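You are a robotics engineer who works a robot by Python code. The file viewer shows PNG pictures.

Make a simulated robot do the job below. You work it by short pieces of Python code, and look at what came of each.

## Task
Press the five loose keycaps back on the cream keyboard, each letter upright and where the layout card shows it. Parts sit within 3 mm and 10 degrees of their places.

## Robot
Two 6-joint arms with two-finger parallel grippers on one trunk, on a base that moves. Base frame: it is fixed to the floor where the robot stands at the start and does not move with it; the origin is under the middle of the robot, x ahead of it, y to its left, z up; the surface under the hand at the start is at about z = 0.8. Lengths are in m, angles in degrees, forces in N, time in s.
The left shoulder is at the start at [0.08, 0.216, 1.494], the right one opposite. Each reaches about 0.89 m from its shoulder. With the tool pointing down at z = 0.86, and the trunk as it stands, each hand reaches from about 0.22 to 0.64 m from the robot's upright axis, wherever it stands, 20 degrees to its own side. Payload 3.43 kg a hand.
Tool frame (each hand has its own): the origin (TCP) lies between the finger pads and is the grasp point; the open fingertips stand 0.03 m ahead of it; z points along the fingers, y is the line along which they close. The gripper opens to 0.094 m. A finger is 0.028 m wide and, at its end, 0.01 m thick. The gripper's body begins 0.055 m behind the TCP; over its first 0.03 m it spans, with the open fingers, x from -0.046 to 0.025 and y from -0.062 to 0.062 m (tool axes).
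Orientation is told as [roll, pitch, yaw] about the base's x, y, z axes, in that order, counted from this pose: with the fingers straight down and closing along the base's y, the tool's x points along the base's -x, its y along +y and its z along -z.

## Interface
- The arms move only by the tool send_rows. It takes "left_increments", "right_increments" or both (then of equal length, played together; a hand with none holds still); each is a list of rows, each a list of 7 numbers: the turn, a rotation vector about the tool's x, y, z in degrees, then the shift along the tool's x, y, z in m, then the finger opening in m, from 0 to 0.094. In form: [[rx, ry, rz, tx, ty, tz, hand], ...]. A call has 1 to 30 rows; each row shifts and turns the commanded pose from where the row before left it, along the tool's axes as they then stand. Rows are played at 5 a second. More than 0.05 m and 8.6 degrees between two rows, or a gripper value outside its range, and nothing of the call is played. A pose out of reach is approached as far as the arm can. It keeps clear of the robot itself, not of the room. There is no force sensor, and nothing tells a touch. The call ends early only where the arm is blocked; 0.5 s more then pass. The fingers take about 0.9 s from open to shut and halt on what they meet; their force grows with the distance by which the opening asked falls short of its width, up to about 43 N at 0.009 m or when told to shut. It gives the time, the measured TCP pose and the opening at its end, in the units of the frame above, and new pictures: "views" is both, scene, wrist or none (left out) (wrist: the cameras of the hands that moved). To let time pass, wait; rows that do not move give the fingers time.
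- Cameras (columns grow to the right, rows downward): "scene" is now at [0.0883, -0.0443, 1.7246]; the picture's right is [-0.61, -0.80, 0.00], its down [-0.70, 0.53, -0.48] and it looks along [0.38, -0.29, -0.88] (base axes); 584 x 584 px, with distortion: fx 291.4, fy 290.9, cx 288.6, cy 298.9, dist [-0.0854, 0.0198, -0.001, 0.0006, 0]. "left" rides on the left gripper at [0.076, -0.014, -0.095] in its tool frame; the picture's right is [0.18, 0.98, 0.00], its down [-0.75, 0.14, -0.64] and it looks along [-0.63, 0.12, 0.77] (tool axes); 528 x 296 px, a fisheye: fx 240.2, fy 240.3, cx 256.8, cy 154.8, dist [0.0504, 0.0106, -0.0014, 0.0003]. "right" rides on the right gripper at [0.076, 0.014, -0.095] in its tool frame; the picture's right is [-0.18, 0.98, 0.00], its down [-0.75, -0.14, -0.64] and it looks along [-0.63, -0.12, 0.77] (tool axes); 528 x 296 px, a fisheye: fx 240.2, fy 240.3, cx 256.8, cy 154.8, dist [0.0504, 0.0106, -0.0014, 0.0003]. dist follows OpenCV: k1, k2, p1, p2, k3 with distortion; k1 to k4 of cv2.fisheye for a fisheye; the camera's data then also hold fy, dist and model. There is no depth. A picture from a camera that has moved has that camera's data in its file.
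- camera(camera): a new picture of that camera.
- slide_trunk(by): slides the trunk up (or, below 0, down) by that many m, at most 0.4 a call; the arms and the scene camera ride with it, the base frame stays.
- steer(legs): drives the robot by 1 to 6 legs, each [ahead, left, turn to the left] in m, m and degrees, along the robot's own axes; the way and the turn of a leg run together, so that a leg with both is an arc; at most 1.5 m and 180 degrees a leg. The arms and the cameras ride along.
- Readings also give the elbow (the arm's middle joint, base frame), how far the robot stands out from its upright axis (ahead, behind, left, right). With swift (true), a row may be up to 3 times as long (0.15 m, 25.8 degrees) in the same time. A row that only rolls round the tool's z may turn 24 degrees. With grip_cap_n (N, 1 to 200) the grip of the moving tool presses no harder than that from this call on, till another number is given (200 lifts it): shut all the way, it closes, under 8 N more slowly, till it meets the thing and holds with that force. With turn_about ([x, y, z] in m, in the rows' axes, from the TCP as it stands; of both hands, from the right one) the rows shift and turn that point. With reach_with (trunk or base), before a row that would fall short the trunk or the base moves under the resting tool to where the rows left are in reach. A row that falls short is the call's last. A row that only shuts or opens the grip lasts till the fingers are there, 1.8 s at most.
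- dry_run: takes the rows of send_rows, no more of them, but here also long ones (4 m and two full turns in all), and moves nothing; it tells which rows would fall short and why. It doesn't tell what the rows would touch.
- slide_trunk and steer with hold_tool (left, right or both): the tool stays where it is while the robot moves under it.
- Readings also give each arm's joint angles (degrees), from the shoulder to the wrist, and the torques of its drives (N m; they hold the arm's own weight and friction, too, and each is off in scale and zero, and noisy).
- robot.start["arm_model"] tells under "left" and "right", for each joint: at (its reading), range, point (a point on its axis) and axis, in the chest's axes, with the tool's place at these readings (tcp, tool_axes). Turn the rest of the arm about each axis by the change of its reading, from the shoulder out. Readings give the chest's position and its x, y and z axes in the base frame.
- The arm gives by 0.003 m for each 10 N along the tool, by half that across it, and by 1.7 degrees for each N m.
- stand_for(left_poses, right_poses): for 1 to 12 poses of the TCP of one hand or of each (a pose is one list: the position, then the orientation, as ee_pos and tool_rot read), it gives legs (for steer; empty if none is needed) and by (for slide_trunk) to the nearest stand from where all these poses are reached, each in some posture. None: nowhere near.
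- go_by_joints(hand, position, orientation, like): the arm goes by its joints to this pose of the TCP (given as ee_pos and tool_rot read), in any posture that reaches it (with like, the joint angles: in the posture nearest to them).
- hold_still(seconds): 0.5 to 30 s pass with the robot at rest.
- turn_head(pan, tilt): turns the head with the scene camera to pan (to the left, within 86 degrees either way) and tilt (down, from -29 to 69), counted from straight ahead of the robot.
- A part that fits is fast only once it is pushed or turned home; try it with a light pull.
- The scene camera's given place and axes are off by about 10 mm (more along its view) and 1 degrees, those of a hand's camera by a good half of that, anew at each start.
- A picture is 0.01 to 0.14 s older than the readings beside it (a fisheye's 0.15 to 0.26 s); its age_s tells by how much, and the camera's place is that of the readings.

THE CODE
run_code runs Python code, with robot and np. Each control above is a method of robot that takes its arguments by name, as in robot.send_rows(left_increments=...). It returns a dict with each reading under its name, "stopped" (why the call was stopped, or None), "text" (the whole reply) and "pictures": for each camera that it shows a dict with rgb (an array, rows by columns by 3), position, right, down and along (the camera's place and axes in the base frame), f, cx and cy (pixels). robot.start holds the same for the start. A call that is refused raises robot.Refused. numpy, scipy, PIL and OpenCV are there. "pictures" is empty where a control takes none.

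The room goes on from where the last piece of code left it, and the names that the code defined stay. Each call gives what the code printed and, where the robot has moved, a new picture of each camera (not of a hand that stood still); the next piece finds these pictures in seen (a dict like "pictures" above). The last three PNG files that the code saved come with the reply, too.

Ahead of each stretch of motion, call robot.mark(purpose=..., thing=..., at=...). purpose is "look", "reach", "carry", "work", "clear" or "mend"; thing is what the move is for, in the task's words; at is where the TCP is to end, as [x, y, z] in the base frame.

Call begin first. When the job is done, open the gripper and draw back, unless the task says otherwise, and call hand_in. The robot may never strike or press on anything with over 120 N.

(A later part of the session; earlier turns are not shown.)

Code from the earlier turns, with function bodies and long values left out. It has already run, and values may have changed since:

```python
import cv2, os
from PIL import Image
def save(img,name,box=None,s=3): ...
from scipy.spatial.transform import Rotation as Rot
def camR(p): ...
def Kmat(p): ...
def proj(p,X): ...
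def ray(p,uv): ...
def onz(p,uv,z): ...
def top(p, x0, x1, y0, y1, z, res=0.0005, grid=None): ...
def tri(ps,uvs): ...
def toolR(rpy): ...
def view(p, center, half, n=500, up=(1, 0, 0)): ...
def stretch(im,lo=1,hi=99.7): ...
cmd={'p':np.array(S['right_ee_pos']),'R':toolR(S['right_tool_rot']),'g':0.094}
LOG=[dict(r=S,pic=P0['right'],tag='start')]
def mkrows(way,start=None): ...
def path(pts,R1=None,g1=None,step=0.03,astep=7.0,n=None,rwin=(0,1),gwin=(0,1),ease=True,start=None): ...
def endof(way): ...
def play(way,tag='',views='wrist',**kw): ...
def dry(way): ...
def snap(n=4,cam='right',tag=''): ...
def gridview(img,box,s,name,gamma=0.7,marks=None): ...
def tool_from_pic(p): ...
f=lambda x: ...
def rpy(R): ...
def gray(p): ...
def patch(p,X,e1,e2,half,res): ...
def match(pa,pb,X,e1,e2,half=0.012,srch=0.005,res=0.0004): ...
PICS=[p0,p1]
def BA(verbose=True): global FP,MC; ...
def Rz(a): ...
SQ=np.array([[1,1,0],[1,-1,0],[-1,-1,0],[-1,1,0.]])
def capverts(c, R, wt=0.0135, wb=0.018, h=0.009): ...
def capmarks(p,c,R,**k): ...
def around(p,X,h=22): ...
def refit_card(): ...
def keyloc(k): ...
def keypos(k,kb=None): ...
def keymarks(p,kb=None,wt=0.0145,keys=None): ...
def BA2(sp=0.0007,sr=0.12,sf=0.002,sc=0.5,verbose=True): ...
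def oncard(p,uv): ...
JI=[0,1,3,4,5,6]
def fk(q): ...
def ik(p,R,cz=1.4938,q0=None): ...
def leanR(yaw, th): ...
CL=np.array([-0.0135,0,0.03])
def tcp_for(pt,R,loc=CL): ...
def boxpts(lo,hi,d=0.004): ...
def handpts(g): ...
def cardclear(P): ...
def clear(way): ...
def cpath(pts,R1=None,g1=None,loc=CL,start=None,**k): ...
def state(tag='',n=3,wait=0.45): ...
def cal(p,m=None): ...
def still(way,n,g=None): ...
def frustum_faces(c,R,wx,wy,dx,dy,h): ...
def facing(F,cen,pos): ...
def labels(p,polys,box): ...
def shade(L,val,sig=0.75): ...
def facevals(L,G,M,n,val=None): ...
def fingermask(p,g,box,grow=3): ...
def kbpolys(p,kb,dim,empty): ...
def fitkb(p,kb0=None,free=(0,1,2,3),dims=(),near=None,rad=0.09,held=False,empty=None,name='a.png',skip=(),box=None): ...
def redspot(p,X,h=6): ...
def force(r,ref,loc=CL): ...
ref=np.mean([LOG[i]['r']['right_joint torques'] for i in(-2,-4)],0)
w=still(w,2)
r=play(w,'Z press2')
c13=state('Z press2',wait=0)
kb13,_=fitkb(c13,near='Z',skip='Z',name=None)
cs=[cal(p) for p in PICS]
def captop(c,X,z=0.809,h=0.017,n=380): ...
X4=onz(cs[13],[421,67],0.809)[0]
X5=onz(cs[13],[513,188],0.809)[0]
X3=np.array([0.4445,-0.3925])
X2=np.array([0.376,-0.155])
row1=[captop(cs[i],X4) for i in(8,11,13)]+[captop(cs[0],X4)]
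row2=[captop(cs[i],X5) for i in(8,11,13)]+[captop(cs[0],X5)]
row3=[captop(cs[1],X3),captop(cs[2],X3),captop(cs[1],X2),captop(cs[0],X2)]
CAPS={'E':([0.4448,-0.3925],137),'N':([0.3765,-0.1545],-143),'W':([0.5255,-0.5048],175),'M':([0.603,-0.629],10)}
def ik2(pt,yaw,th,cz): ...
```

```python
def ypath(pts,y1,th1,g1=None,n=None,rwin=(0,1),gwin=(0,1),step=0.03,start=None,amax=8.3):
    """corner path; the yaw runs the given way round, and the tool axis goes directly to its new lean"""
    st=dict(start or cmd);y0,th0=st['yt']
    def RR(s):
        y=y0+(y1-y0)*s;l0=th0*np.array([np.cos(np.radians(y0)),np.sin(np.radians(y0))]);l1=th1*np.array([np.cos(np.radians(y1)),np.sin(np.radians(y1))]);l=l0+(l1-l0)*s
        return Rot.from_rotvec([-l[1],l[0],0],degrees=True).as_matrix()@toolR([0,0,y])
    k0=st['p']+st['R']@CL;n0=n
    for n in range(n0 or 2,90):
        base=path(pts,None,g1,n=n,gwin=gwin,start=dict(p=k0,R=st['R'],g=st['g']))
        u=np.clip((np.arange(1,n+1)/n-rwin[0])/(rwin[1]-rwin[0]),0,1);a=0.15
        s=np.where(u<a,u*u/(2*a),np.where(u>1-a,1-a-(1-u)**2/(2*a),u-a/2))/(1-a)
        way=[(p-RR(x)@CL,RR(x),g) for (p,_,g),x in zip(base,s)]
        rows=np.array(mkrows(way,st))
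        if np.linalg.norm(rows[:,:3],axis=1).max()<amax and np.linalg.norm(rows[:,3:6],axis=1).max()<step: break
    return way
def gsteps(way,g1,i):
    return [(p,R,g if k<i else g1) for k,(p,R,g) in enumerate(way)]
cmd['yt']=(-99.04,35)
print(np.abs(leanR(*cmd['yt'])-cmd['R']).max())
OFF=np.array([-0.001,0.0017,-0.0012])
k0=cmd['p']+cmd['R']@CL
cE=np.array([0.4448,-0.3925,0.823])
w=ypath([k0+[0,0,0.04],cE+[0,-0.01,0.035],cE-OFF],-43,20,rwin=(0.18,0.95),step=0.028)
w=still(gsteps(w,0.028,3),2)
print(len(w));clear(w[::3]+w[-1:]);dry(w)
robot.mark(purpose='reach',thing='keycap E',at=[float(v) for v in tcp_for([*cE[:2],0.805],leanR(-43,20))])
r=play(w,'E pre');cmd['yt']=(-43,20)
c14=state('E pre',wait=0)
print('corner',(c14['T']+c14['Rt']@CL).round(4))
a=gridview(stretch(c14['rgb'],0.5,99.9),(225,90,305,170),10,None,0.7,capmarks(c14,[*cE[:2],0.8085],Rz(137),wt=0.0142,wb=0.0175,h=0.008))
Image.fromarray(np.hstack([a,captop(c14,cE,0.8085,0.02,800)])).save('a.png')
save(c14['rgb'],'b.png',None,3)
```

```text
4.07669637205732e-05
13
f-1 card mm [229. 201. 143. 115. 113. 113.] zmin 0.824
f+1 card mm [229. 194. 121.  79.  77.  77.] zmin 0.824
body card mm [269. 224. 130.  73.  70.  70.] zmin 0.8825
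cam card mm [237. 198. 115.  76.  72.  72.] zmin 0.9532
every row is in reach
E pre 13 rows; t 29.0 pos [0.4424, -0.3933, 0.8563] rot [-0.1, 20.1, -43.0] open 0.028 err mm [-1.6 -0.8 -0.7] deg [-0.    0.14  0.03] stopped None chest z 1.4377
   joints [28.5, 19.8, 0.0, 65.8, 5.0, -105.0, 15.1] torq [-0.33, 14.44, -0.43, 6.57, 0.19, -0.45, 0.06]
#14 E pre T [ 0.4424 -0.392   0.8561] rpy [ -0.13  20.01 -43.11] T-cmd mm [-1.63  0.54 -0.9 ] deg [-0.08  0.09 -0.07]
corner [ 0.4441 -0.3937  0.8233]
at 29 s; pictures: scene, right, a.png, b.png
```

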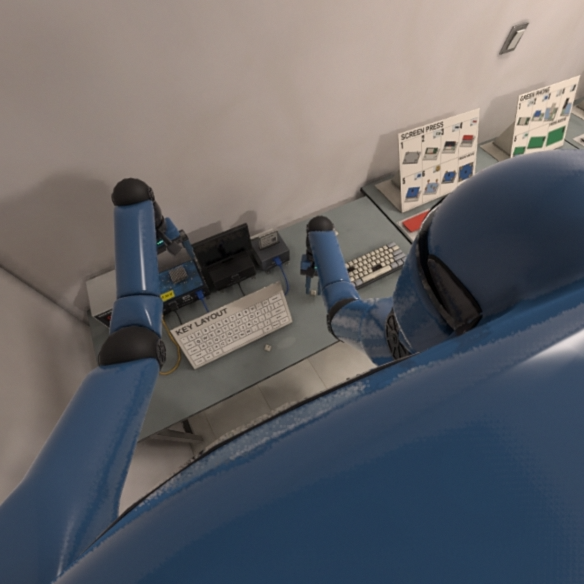

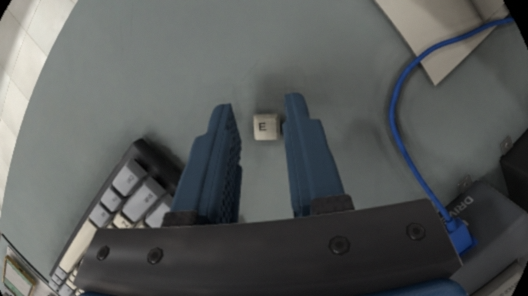

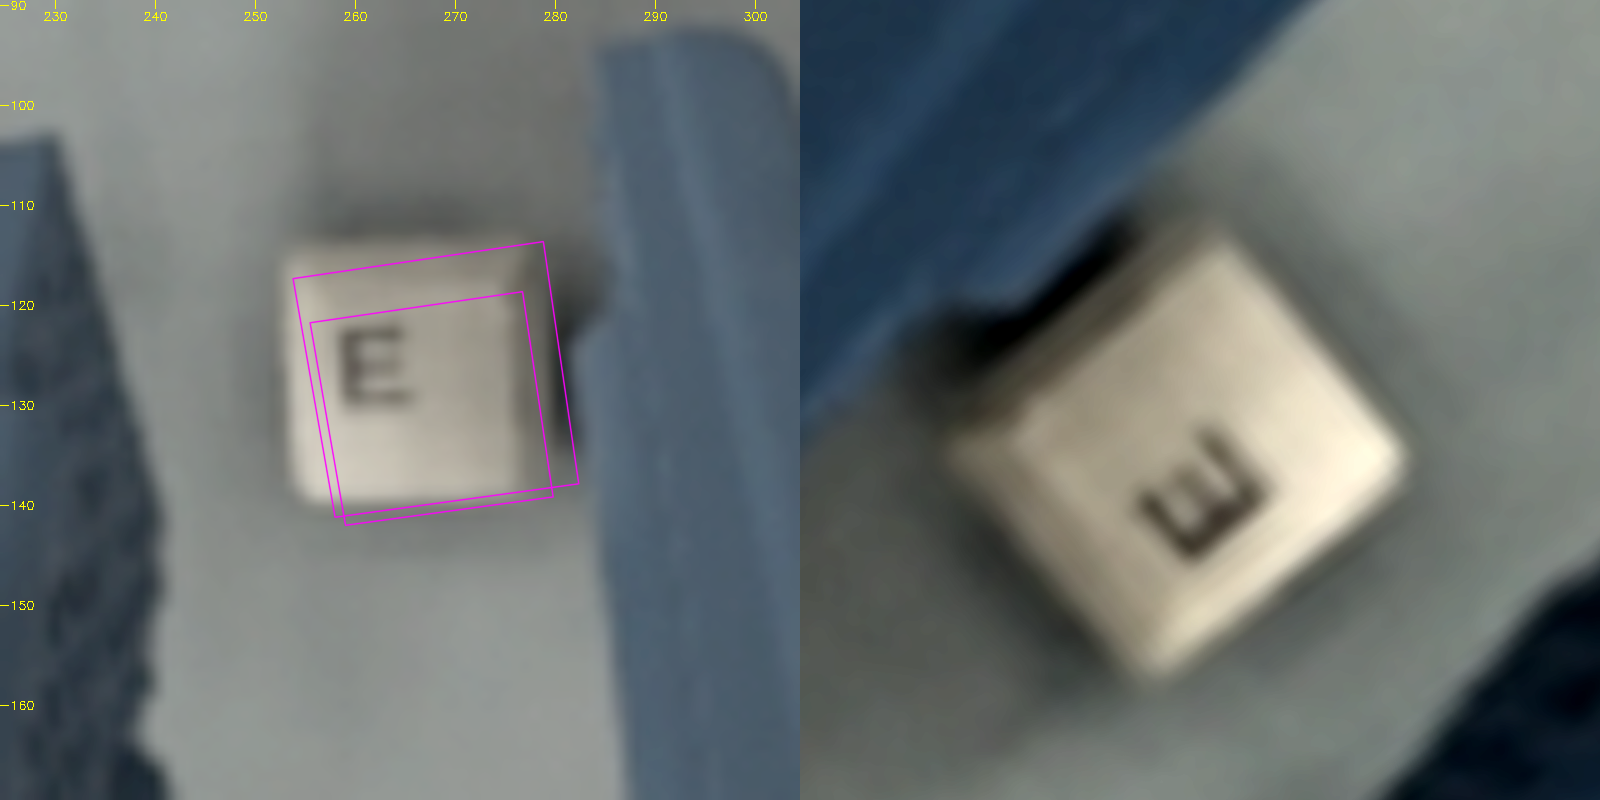

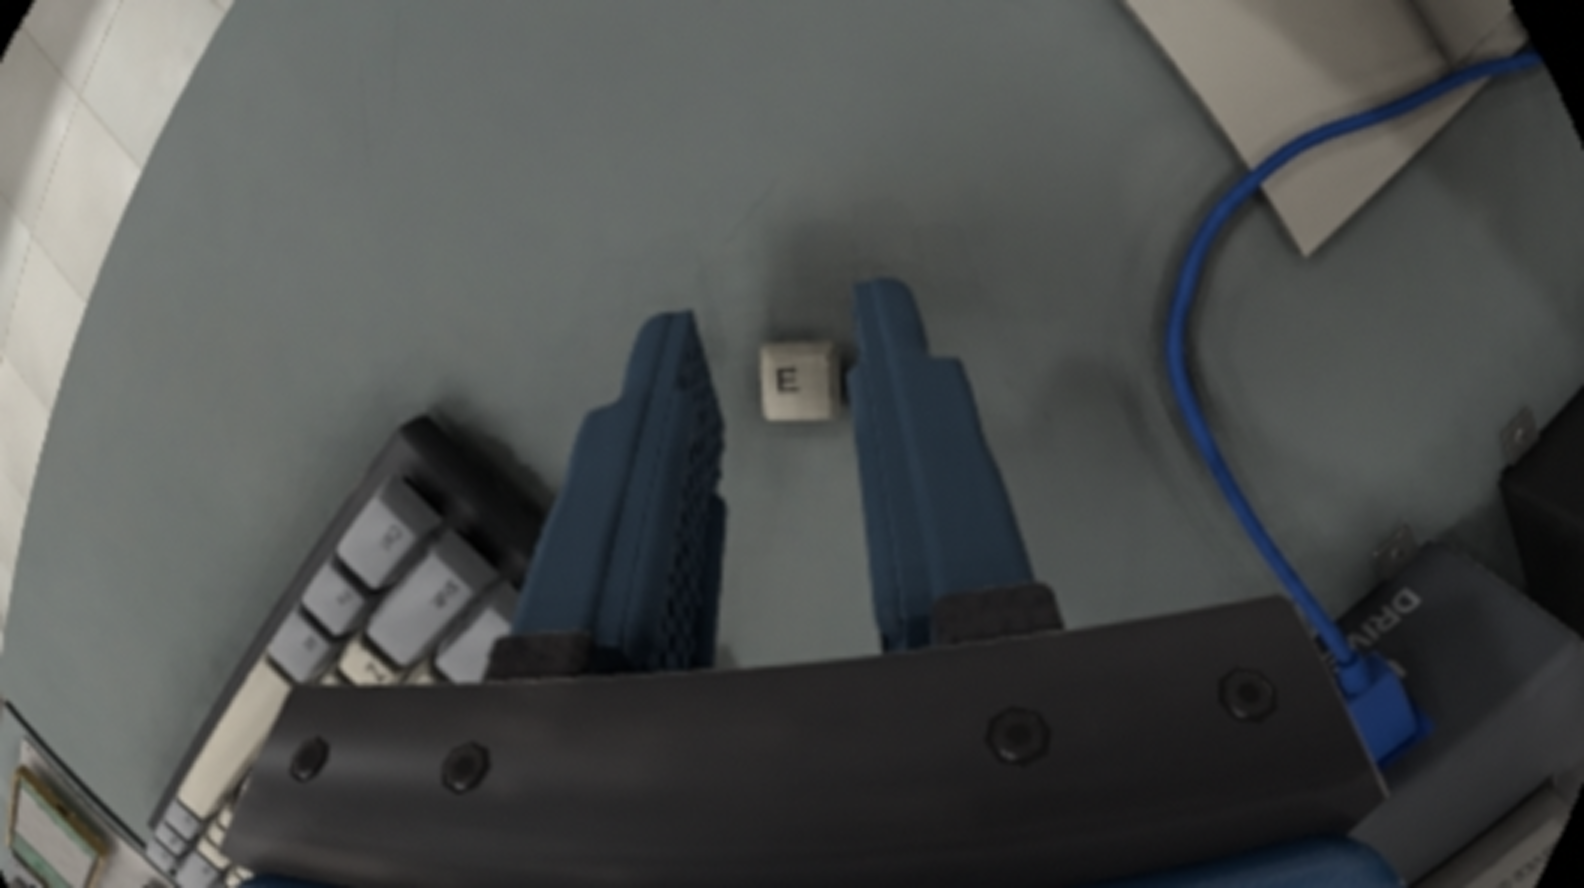

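```python
CD=dict(wt=0.0142,wb=0.0177,h=0.0082)
def cappolys(p,c,R,cd=CD):
    Fs=frustum_faces(c,R,cd['wt'],cd['wt'],(cd['wb']-cd['wt'])/2,(cd['wb']-cd['wt'])/2,cd['h']);o=[]
    b=c+(SQ*cd['wb']/2-[0,0,cd['h']])@R.T;B=c+(SQ*0.03-[0,0,cd['h']])@R.T;m=c-R[:,2]*cd['h']
    for i in range(4): o.append((np.array([m,B[i],B[(i+1)%4],m]),1+i))
    for j in range(4):
        if facing(Fs[j],c-R[:,2]*.004,p['position']): o.append((Fs[j],5+j))
    return o+[(Fs[4],9)]
def fitcap(p,c0,yaw0,name='a.png',R0=None,grow=1):
    c0=np.array(c0,float);box=np.array(around(p,c0,24));G=gray(p)[box[1]:box[3],box[0]:box[2]]
    un=lambda x:(c0+[x[0]*1e-3,x[1]*1e-3,0],Rz(yaw0+x[2]*5))
    x=np.zeros(3);fm=fingermask(p,p['g'],box,grow)
    for it in range(25):
        L=labels(p,cappolys(p,*un(x)),box);M=(cv2.resize((L>=5).astype(np.float32),G.shape[::-1],interpolation=cv2.INTER_AREA)>0.3).astype(np.uint8)
        M=cv2.dilate(M,np.ones((5,5),np.uint8));M[fm>0]=0
        c,R=un(x);lg=proj(p,c+R@[0.0025,0.0025,0]+(SQ*0.0033)@R.T)-box[:2];cv2.fillConvexPoly(M,lg.round().astype(np.int32),0);M=M.astype(np.float32)
        val=facevals(L,G,M,10);I=shade(L,val);e=G-I;W=M/np.sqrt(1+(e/15)**2);J=[]
        for j in range(3):
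            d=np.zeros(3);d[j]=0.25
            J.append(((shade(labels(p,cappolys(p,*un(x+d)),box),val)-shade(labels(p,cappolys(p,*un(x-d)),box),val))/0.5*W).ravel())
        dx=np.linalg.lstsq(np.array(J).T,(e*W).ravel(),rcond=None)[0];x+=np.clip(dx*1.2,-.6,.6)
        if np.abs(dx).max()<0.01: break
    c,R=un(x);print('cap',c.round(4),'yaw',round(yaw0+x[2]*5,1),'it',it,'rms',np.sqrt((e**2*M).sum()/M.sum()).round(1))
    if name:
        a=gridview(stretch(p['rgb'],0.5,99.9),tuple(box),15,None,0.7,capmarks(p,c,R,**CD))
        Image.fromarray(np.hstack([a,captop(p,c,c[2],0.016,720)])).save(name)
    return c,yaw0+x[2]*5
cE,yE=fitcap(c14,[0.4435,-0.3928,0.8088],130)
for i in(1,2): fitcap(cal(PICS[i]),cE,yE,None)
Image.fromarray(stretch(view(c14,keypos('Z'),0.03,700,up=(0,0,1)))).save('b.png')
```

```text
cap [ 0.4432 -0.3927  0.8088] yaw 130.1 it 6 rms 12.5
cap [ 0.4438 -0.3927  0.8088] yaw 131.2 it 24 rms 7.0
cap [ 0.4426 -0.3927  0.8088] yaw 132.0 it 18 rms 10.0
at 29 s; pictures: a.png, b.png
```

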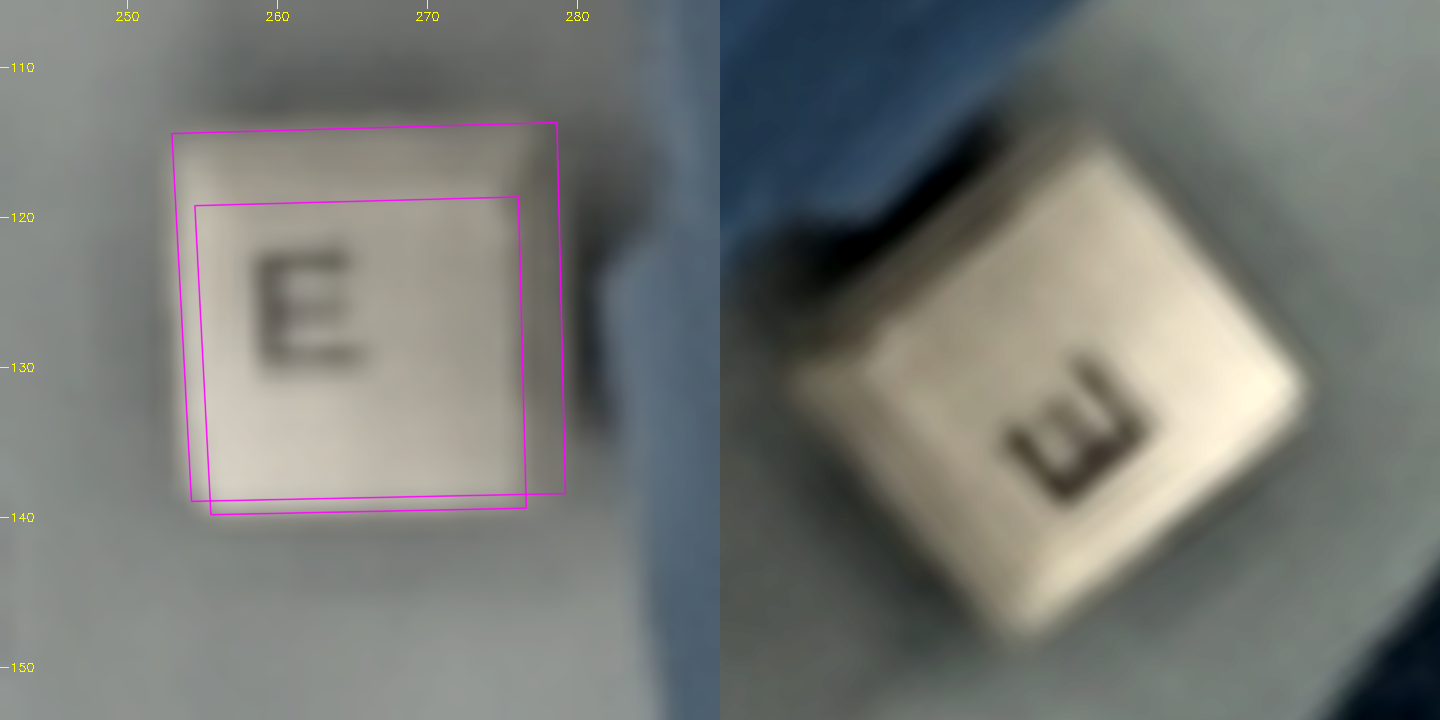

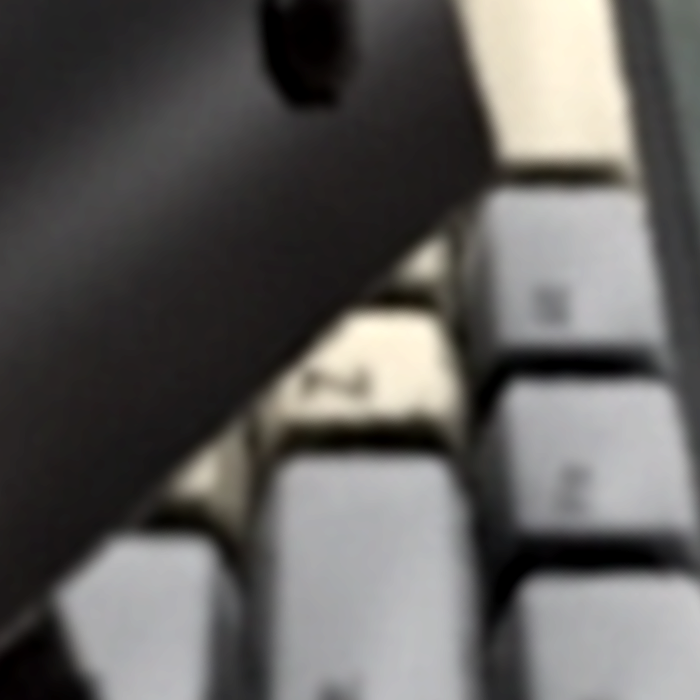

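```python
def corner(c): return c['T']+c['Rt']@CL
def grasp(c,cap,yg,th,tag,z=0.8044):
    tgt=np.array([cap[0],cap[1],z])+0.0012*np.array([np.cos(np.radians(yg)),np.sin(np.radians(yg)),0])
    k0=cmd['p']+cmd['R']@CL;d=tgt-corner(c);print('delta mm',(d*1e3).round(1))
    w=ypath([k0+d*[1,1,0.5],k0+d],yg,th,n=4,rwin=(0,0.7));w=still(still(still(w,1),1,0.0),2)
    r=play(w,tag,grip_cap_n=15);cmd['yt']=(yg,th)
    c2=state(tag,wait=0);print('corner',corner(c2).round(4));return c2
c15=grasp(c14,cE,-49.7,20,'E grasp')
cE2,yE2=fitcap(c15,cE,yE,grow=0)
print('cap rel corner',((cE2-corner(c15))*1e3).round(1))
```

```text
delta mm [ -0.2   0.1 -18.9]
E grasp 8 rows; t 31.8 pos [0.4442, -0.3928, 0.8359] rot [-0.2, 20.2, -49.7] open 0.0154 err mm [ 0.1 -0.6 -2.2] deg [0.03 0.27 0.07] stopped None chest z 1.4377
   joints [29.3, 20.3, 0.0, 61.4, 6.8, -100.8, 20.4] torq [-0.32, 15.0, -0.46, 6.07, 0.18, -0.34, 0.01]
#15 E grasp T [ 0.444  -0.3914  0.8366] rpy [ -0.23  20.18 -49.65] T-cmd mm [-0.11  0.89 -1.46] deg [-0.    0.28  0.13]
corner [ 0.4454 -0.3932  0.8038]
cap [ 0.4426 -0.3882  0.8088] yaw 128.8 it 23 rms 10.1
cap rel corner [-2.8  5.   5. ]
at 32 s; pictures: scene, right, a.png
```

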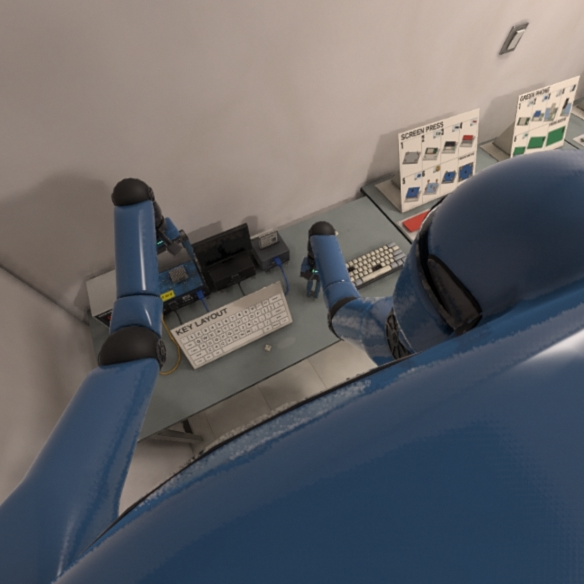

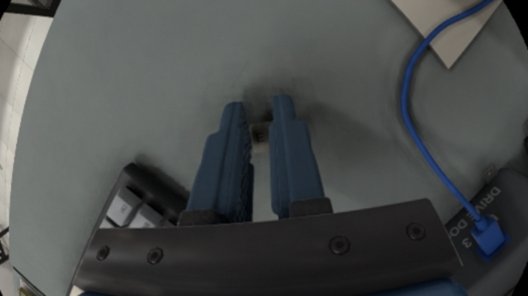

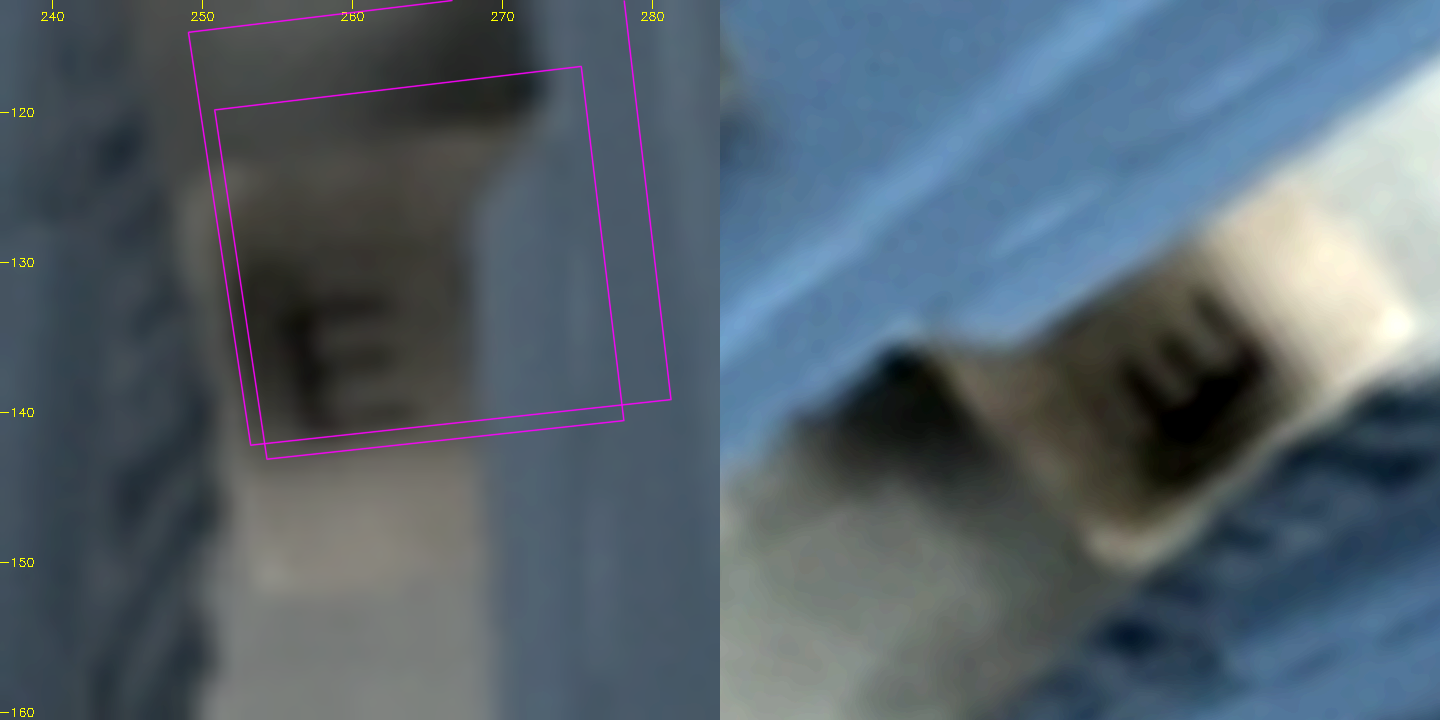

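```python
def heldcap(c,near,far,zt=0.8088):
    y=np.radians(cmd['yt'][0]);u=np.array([np.cos(y),np.sin(y),0]);k=corner(c)
    a=(onz(c,near,zt-CD['h'])-k)@u+CD['wb']/2;b=(onz(c,far,zt)-k)@u-CD['wt']/2
    s=np.r_[a,b].mean();print('cap centre along lean dir, mm',(a*1e3).round(1),(b*1e3).round(1),'depth',round((zt-k[2])*1e3,1))
    return c['Rt'].T@(k+s*u+[0,0,zt-k[2]]-c['T'])
held_loc=heldcap(c15,[[252,123.2],[268,121.2]],[[255,152.4],[266,151.3]])
def over(key,yp,th,via,tag,h=0.016,rwin=(0.1,0.95),step=0.03):
    R=leanR(yp,th);d=R@(held_loc-CL);tgt=keypos(key)-[d[0],d[1],0]+[0,0,h]
    w=still(ypath(via+[tgt-OFF],yp,th,rwin=rwin,step=step),2)
    print(len(w),'rows, card clearance',round(1e3*min(cardclear(p+P@R_.T).min() for p,R_,g in w[::2] for P in handpts(0.016).values())))
    return w,tcp_for(keypos(key),R)
def run(w,tag,**k):
    for i in range(0,len(w),30):
        r=play(w[i:i+30],tag,**k)
        if r['stopped']: break
    return r
def holefit(c,key,held=True,name='a.png'):
    kb,_=fitkb(c,near=key,held=held,skip='' if held else key,name=None)
    cap=c['T']+c['Rt']@held_loc;d=keypos(key,kb)-cap
    print('corner over key tops mm',round((corner(c)[2]-kb[2])*1e3,1),'hole-cap mm',(d*1e3).round(1),'hole-corner',((keypos(key,kb)-corner(c))*1e3).round(1),'hole',keypos(key,kb).round(4))
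    m=keymarks(c,kb,0.0142)
    if name: gridview(c['rgb'],(200,85,330,190),10,name,0.6,m)
    return kb,d
k0=cmd['p']+cmd['R']@CL
w,at=over('E',-189,20,[k0+[0,0,0.05],keypos('E')+[0,0.03,0.035]],'E over',rwin=(0.08,0.97))
dry(w[:30])
robot.mark(purpose='carry',thing='keycap E',at=[float(v) for v in at])
r=run(w,'E over');cmd['yt']=(-189,20)
EMPTY=set('NMWE')
c16=state('E over',wait=0);kb,d=holefit(c16,'E')
save(c16['rgb'],'b.png',None,3)
```

```text
cap centre along lean dir, mm [-0.3 -0.1] [-0.   0.2] depth 5.0
25 rows, card clearance 53
every row is in reach
E over 25 rows; t 36.9 pos [0.4327, -0.556, 0.8791] rot [0.1, 19.9, 171.0] open 0.0154 err mm [-1.1 -0.8 -0.3] deg [-0.08  0.11 -0.03] stopped None chest z 1.4377
   joints [49.1, 12.6, 0.0, 80.3, 12.9, -77.6, 138.8] torq [-0.41, 13.14, -0.45, 7.33, 0.23, 0.23, -0.02]
#16 E over T [ 0.4327 -0.5551  0.8784] rpy [1.300e-01 1.989e+01 1.710e+02] T-cmd mm [-1.19  0.15 -0.97] deg [-0.1   0.12 -0.04]
kb [ 0.4008 -0.6166  0.8291 -9.0202] {} rms 14.7 it 4 [-0.01 -0.01 -0.01 -0.  ]
corner over key tops mm 16.6 hole-cap mm [ -0.2   0.9 -21.5] hole-corner [ -0.1   1.  -16.6] hole [ 0.4301 -0.5538  0.8291]
at 37 s; pictures: scene, right, a.png, b.png
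```

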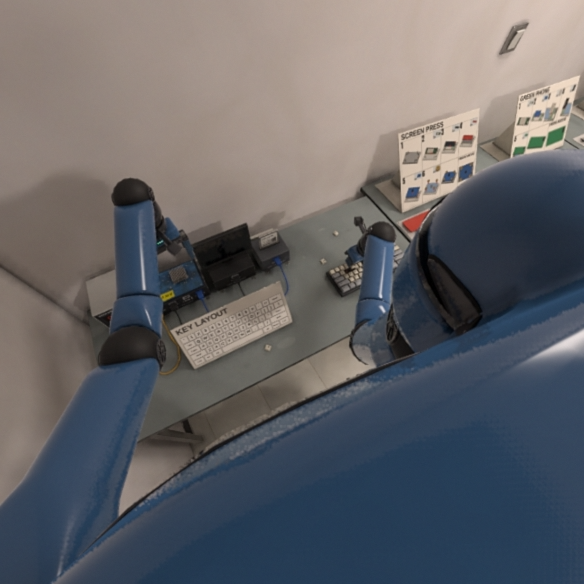

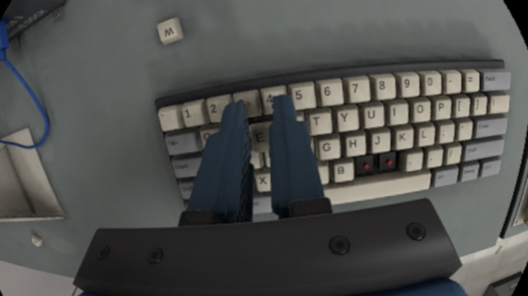

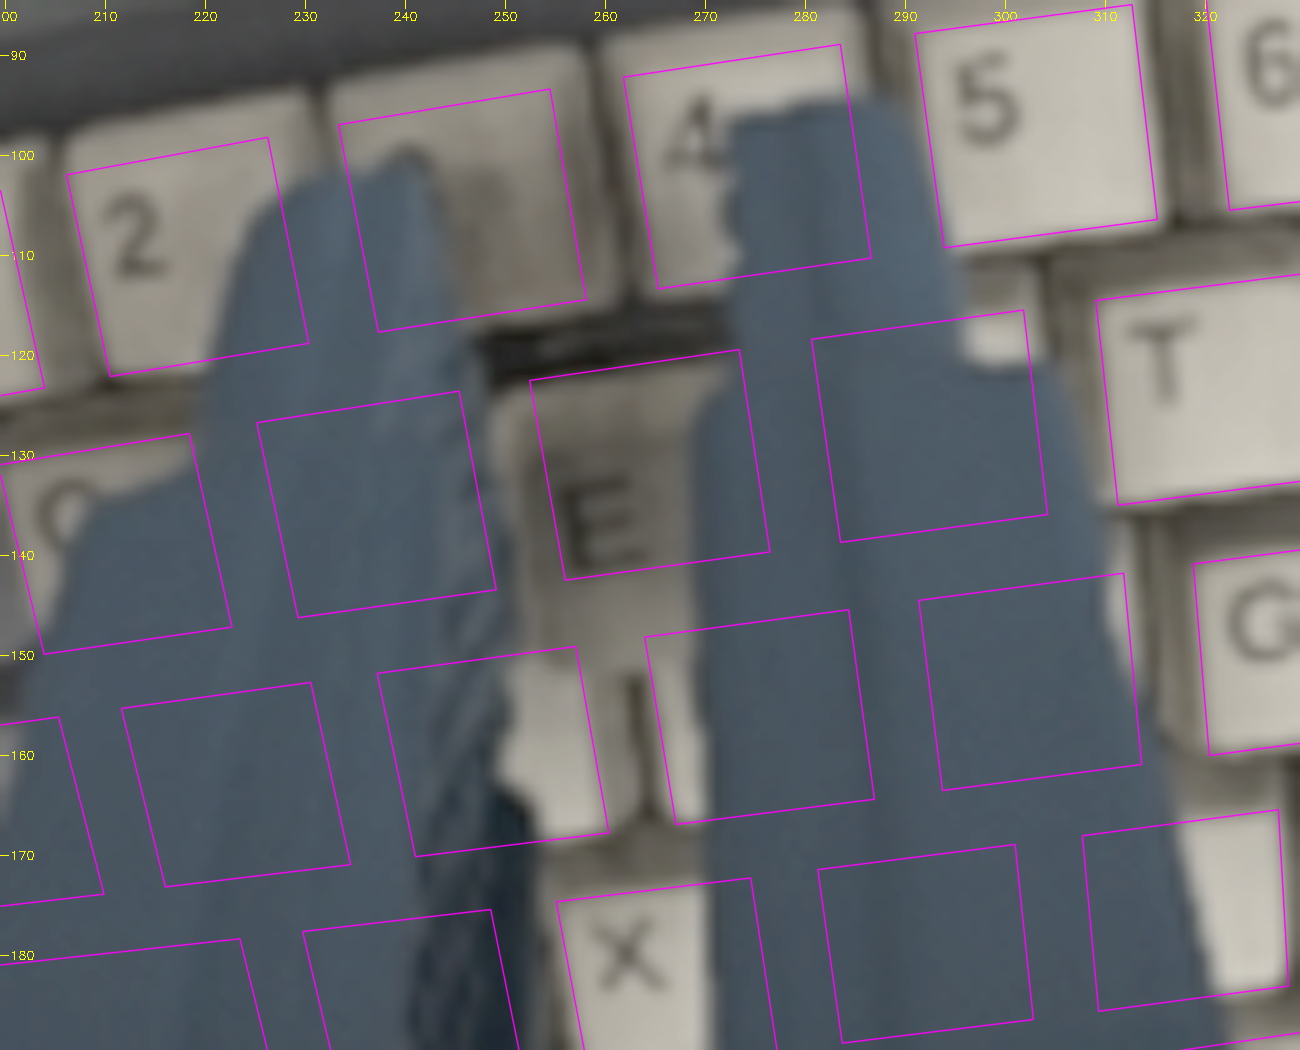

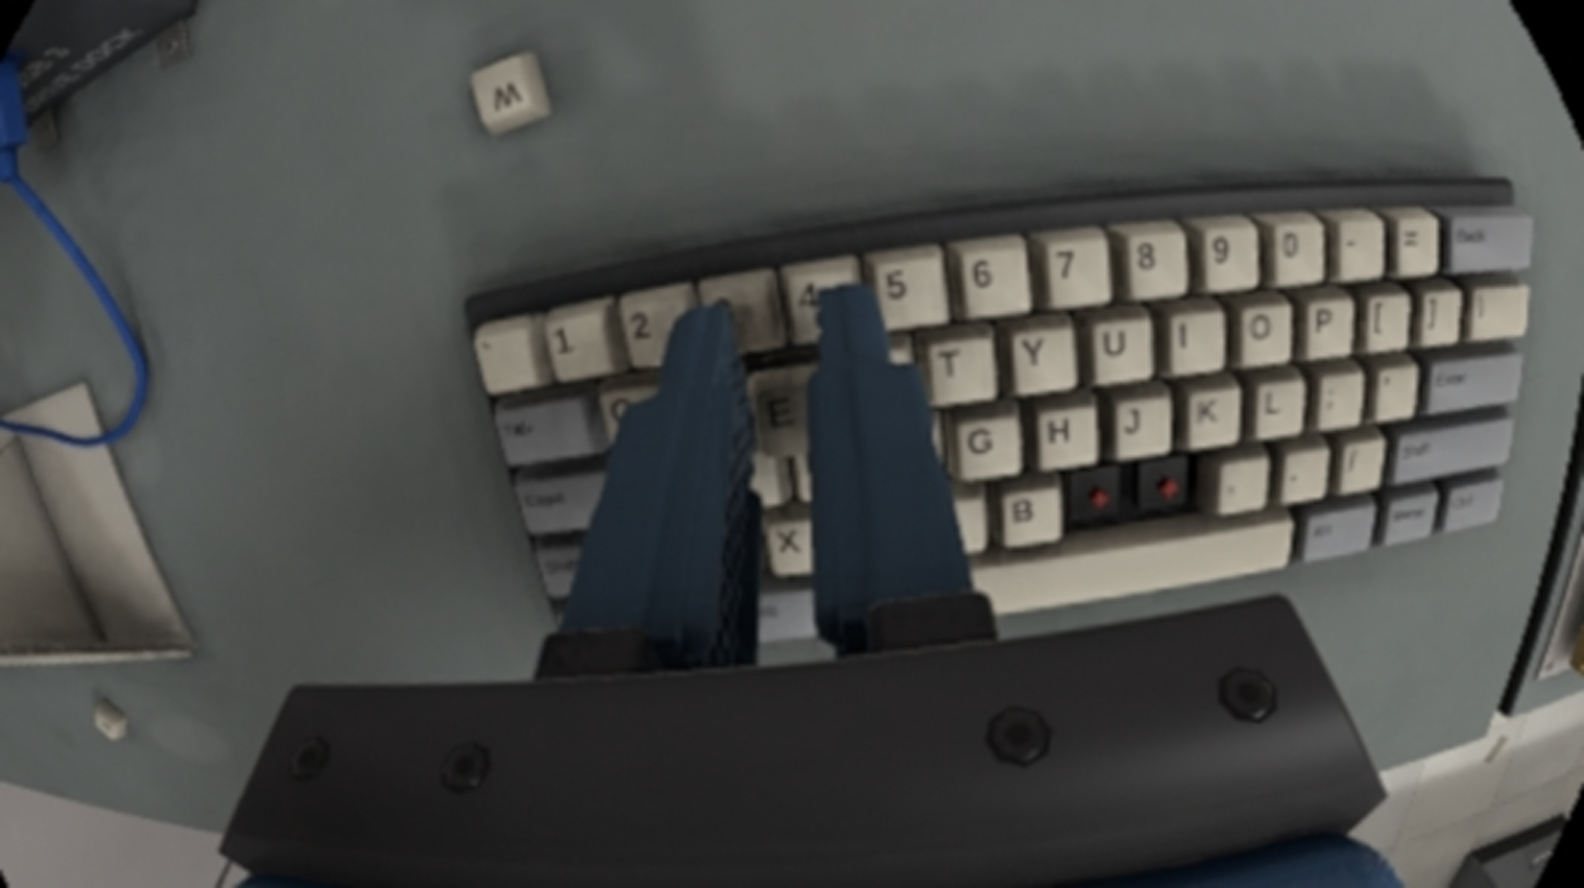

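```python
def down(c,kb,d,tag,gap=0.0008):
    k0=cmd['p']+cmd['R']@CL;dz=kb[2]+gap-corner(c)[2]
    w=still(cpath([k0+[d[0],d[1],dz*0.5],k0+[d[0],d[1],dz]],n=5),2)
    play(w,tag);return state(tag,wait=0)
c17=down(c16,kb,d,'E down');kb,d=holefit(c17,'E')
```

```text
E down 7 rows; t 38.4 pos [0.4305, -0.5535, 0.8635] rot [0.1, 19.9, 171.0] open 0.0154 err mm [-3.1  0.8 -0.2] deg [-0.08  0.11 -0.03] stopped None chest z 1.4377
   joints [49.1, 12.5, 0.0, 77.5, 13.0, -74.8, 138.2] torq [-0.37, 13.94, -0.37, 7.12, 0.25, 0.22, 0.05]
#17 E down T [ 0.4313 -0.5524  0.8636] rpy [1.000e-01 1.988e+01 1.710e+02] T-cmd mm [-2.33  1.91 -0.1 ] deg [-0.08  0.13 -0.03]
kb [ 0.4004 -0.6157  0.8295 -9.0941] {} rms 16.6 it 5 [-0.01 -0.   -0.   -0.  ]
corner over key tops mm 1.2 hole-cap mm [ 0.8 -0.8 -6.2] hole-corner [ 0.9 -0.8 -1.2] hole [ 0.4298 -0.5528  0.8295]
at 38 s; pictures: scene, right, a.png
```

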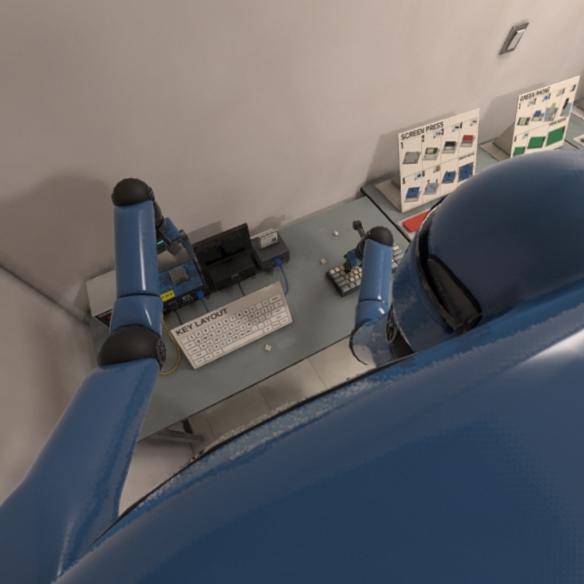

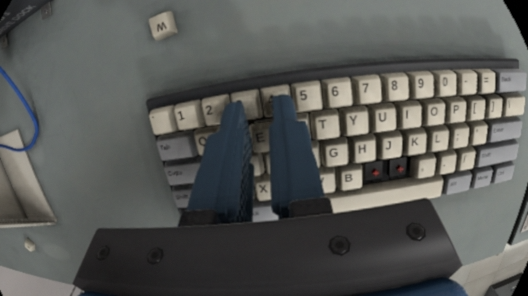

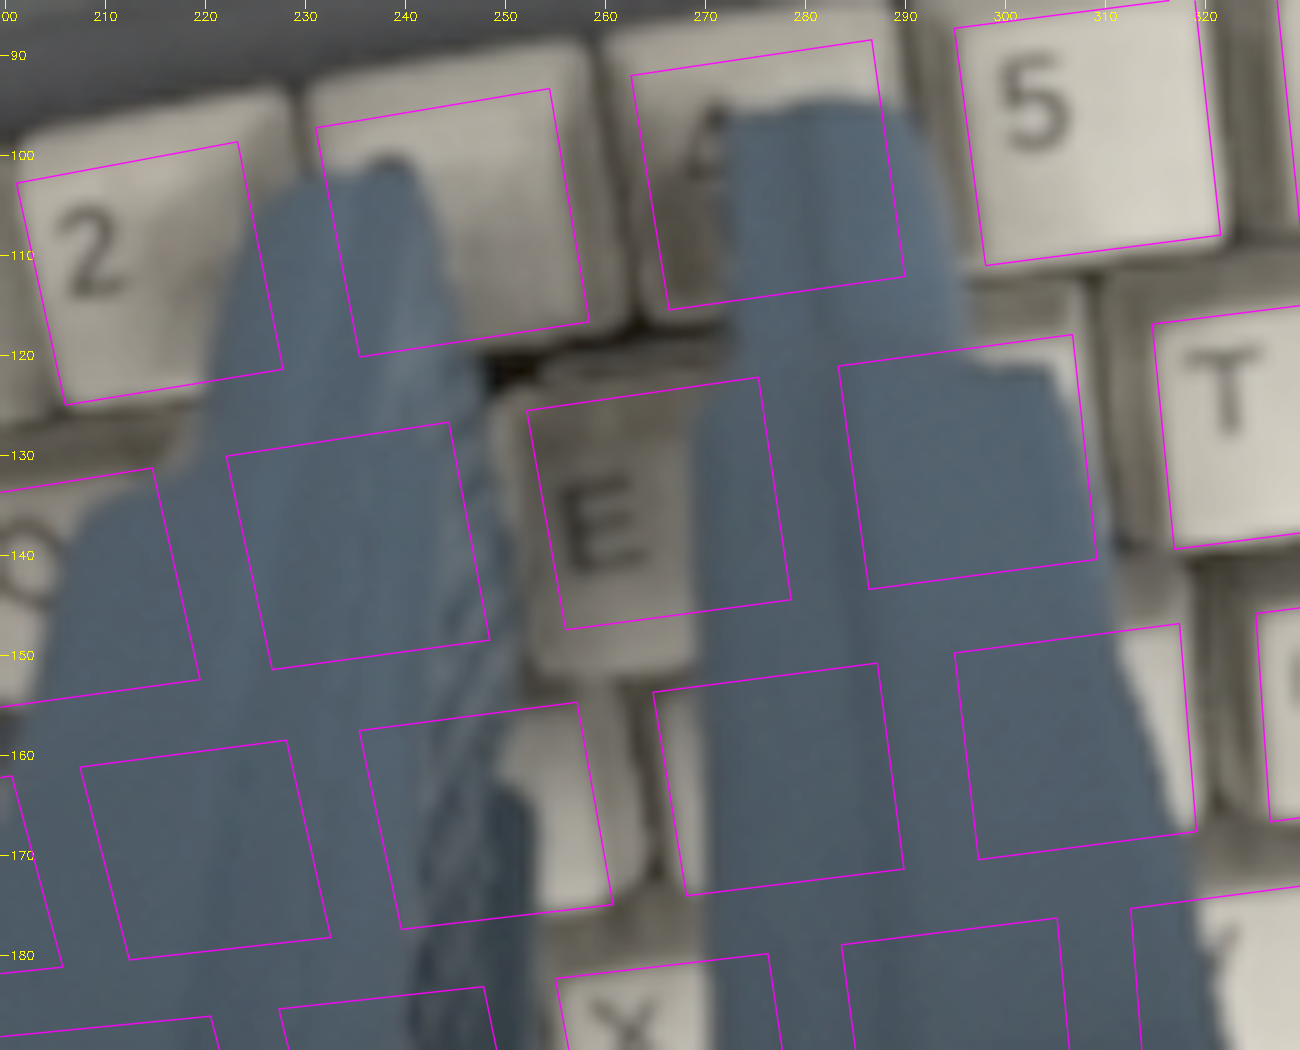

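```python
def nudge(c,kb,d,tag,gain=0.85,gap=0.0004):
    k0=cmd['p']+cmd['R']@CL;dz=min(0.0005,kb[2]+gap-corner(c)[2])
    play(still(cpath([k0+[d[0]*gain,d[1]*gain,dz]],n=2),2),tag);return state(tag,wait=0)
def release(key):
    robot.mark(purpose='clear',thing='keycap '+key,at=[float(v) for v in cmd['p']+[0,0,0.011]])
    w=[(cmd['p'].copy(),cmd['R'],0.022)]*2
    w+=cpath([cmd['p']+cmd['R']@CL+[0,0,0.011]],start=endof(w),n=2);play(still(w,2),key+' release')
    return state(key+' release',wait=0)
c18=nudge(c17,kb,d,'E centre');kb,d=holefit(c18,'E')
if np.abs(d[:2]).max()<0.0006:
    c19=release('E');kb,d=holefit(c19,'E',False,'b.png')
```

```text
E centre 4 rows; t 39.3 pos [0.4338, -0.5537, 0.8631] rot [0.2, 19.9, 171.0] open 0.0154 err mm [-0.5  1.3  0.3] deg [-0.17  0.13 -0.07] stopped None chest z 1.4377
   joints [49.0, 12.8, 0.0, 77.0, 13.0, -74.5, 138.2] torq [-0.13, 12.97, -0.39, 6.77, 0.25, 0.23, 0.0]
#18 E centre T [ 0.4342 -0.5529  0.863 ] rpy [1.300e-01 1.986e+01 1.710e+02] T-cmd mm [-0.17  2.1   0.18] deg [-0.1   0.16 -0.05]
kb [ 0.4018 -0.6151  0.83   -9.1004] {} rms 15.9 it 6 [0.01 0.   0.01 0.  ]
corner over key tops mm 0.2 hole-cap mm [-0.7  0.3 -5.2] hole-corner [-0.6  0.3 -0.2] hole [ 0.4311 -0.5522  0.83  ]
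at 39 s; pictures: scene, a.png
```

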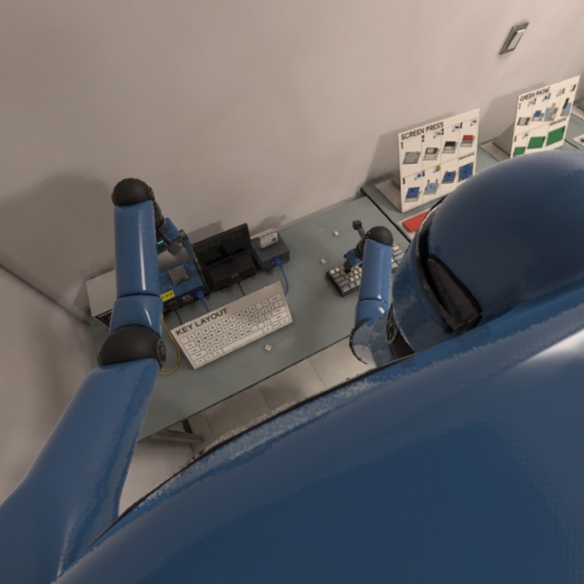

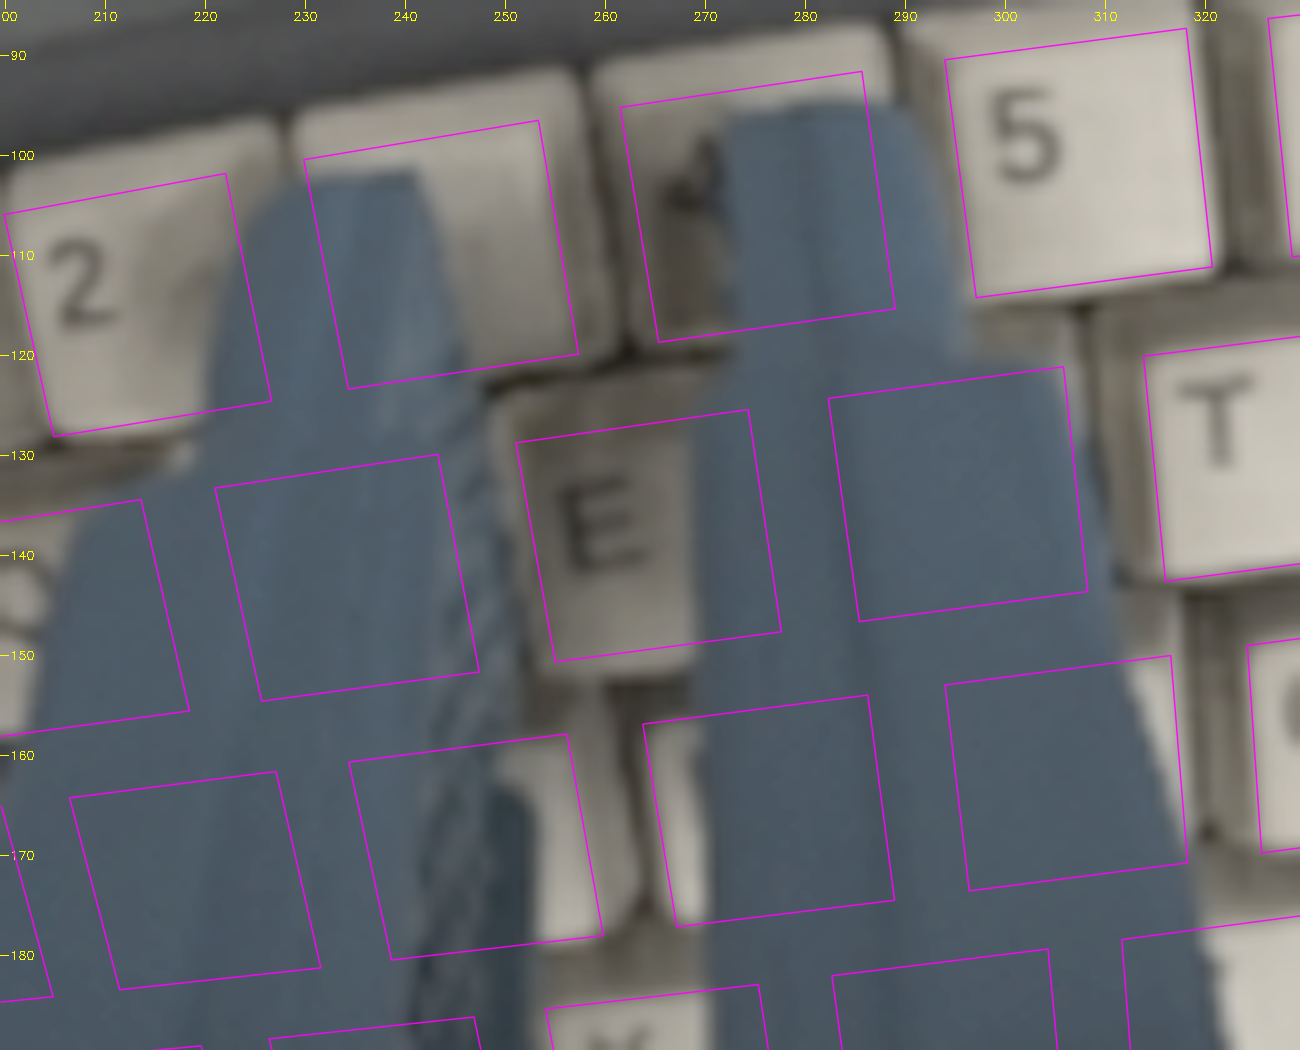

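```python
c19=release('E');kb,d=holefit(c19,'E',False,'b.png')
for z in(0,0.002,0.004): fitcap(c19,keypos('E',kb)+[0,0,z],-9,None)
```

```text
E release 6 rows; t 41.1 pos [0.4331, -0.5543, 0.8717] rot [0.2, 19.9, 171.0] open 0.0225 err mm [-1.2  0.7 -2.1] deg [-0.17  0.13 -0.07] stopped None chest z 1.4377
   joints [49.1, 12.6, 0.0, 79.0, 12.9, -76.4, 138.6] torq [-0.33, 13.4, -0.45, 6.91, 0.27, 0.25, 0.01]
#19 E release T [ 0.4339 -0.5529  0.8718] rpy [1.6000e-01 1.9870e+01 1.7102e+02] T-cmd mm [-0.46  2.04 -2.04] deg [-0.13  0.15 -0.04]
kb [ 0.4022 -0.6148  0.829  -9.0805] {} rms 13.8 it 6 [0.   0.   0.01 0.  ]
corner over key tops mm 10.0 hole-cap mm [ -0.    0.7 -15. ] hole-corner [  0.1   0.7 -10. ] hole [ 0.4315 -0.5519  0.829 ]
cap [ 0.4312 -0.5514  0.829 ] yaw -9.1 it 11 rms 12.6
cap [ 0.4317 -0.5518  0.831 ] yaw -8.9 it 7 rms 12.8
cap [ 0.4323 -0.5521  0.833 ] yaw -8.5 it 12 rms 13.5
at 41 s; pictures: scene, right, b.png
```

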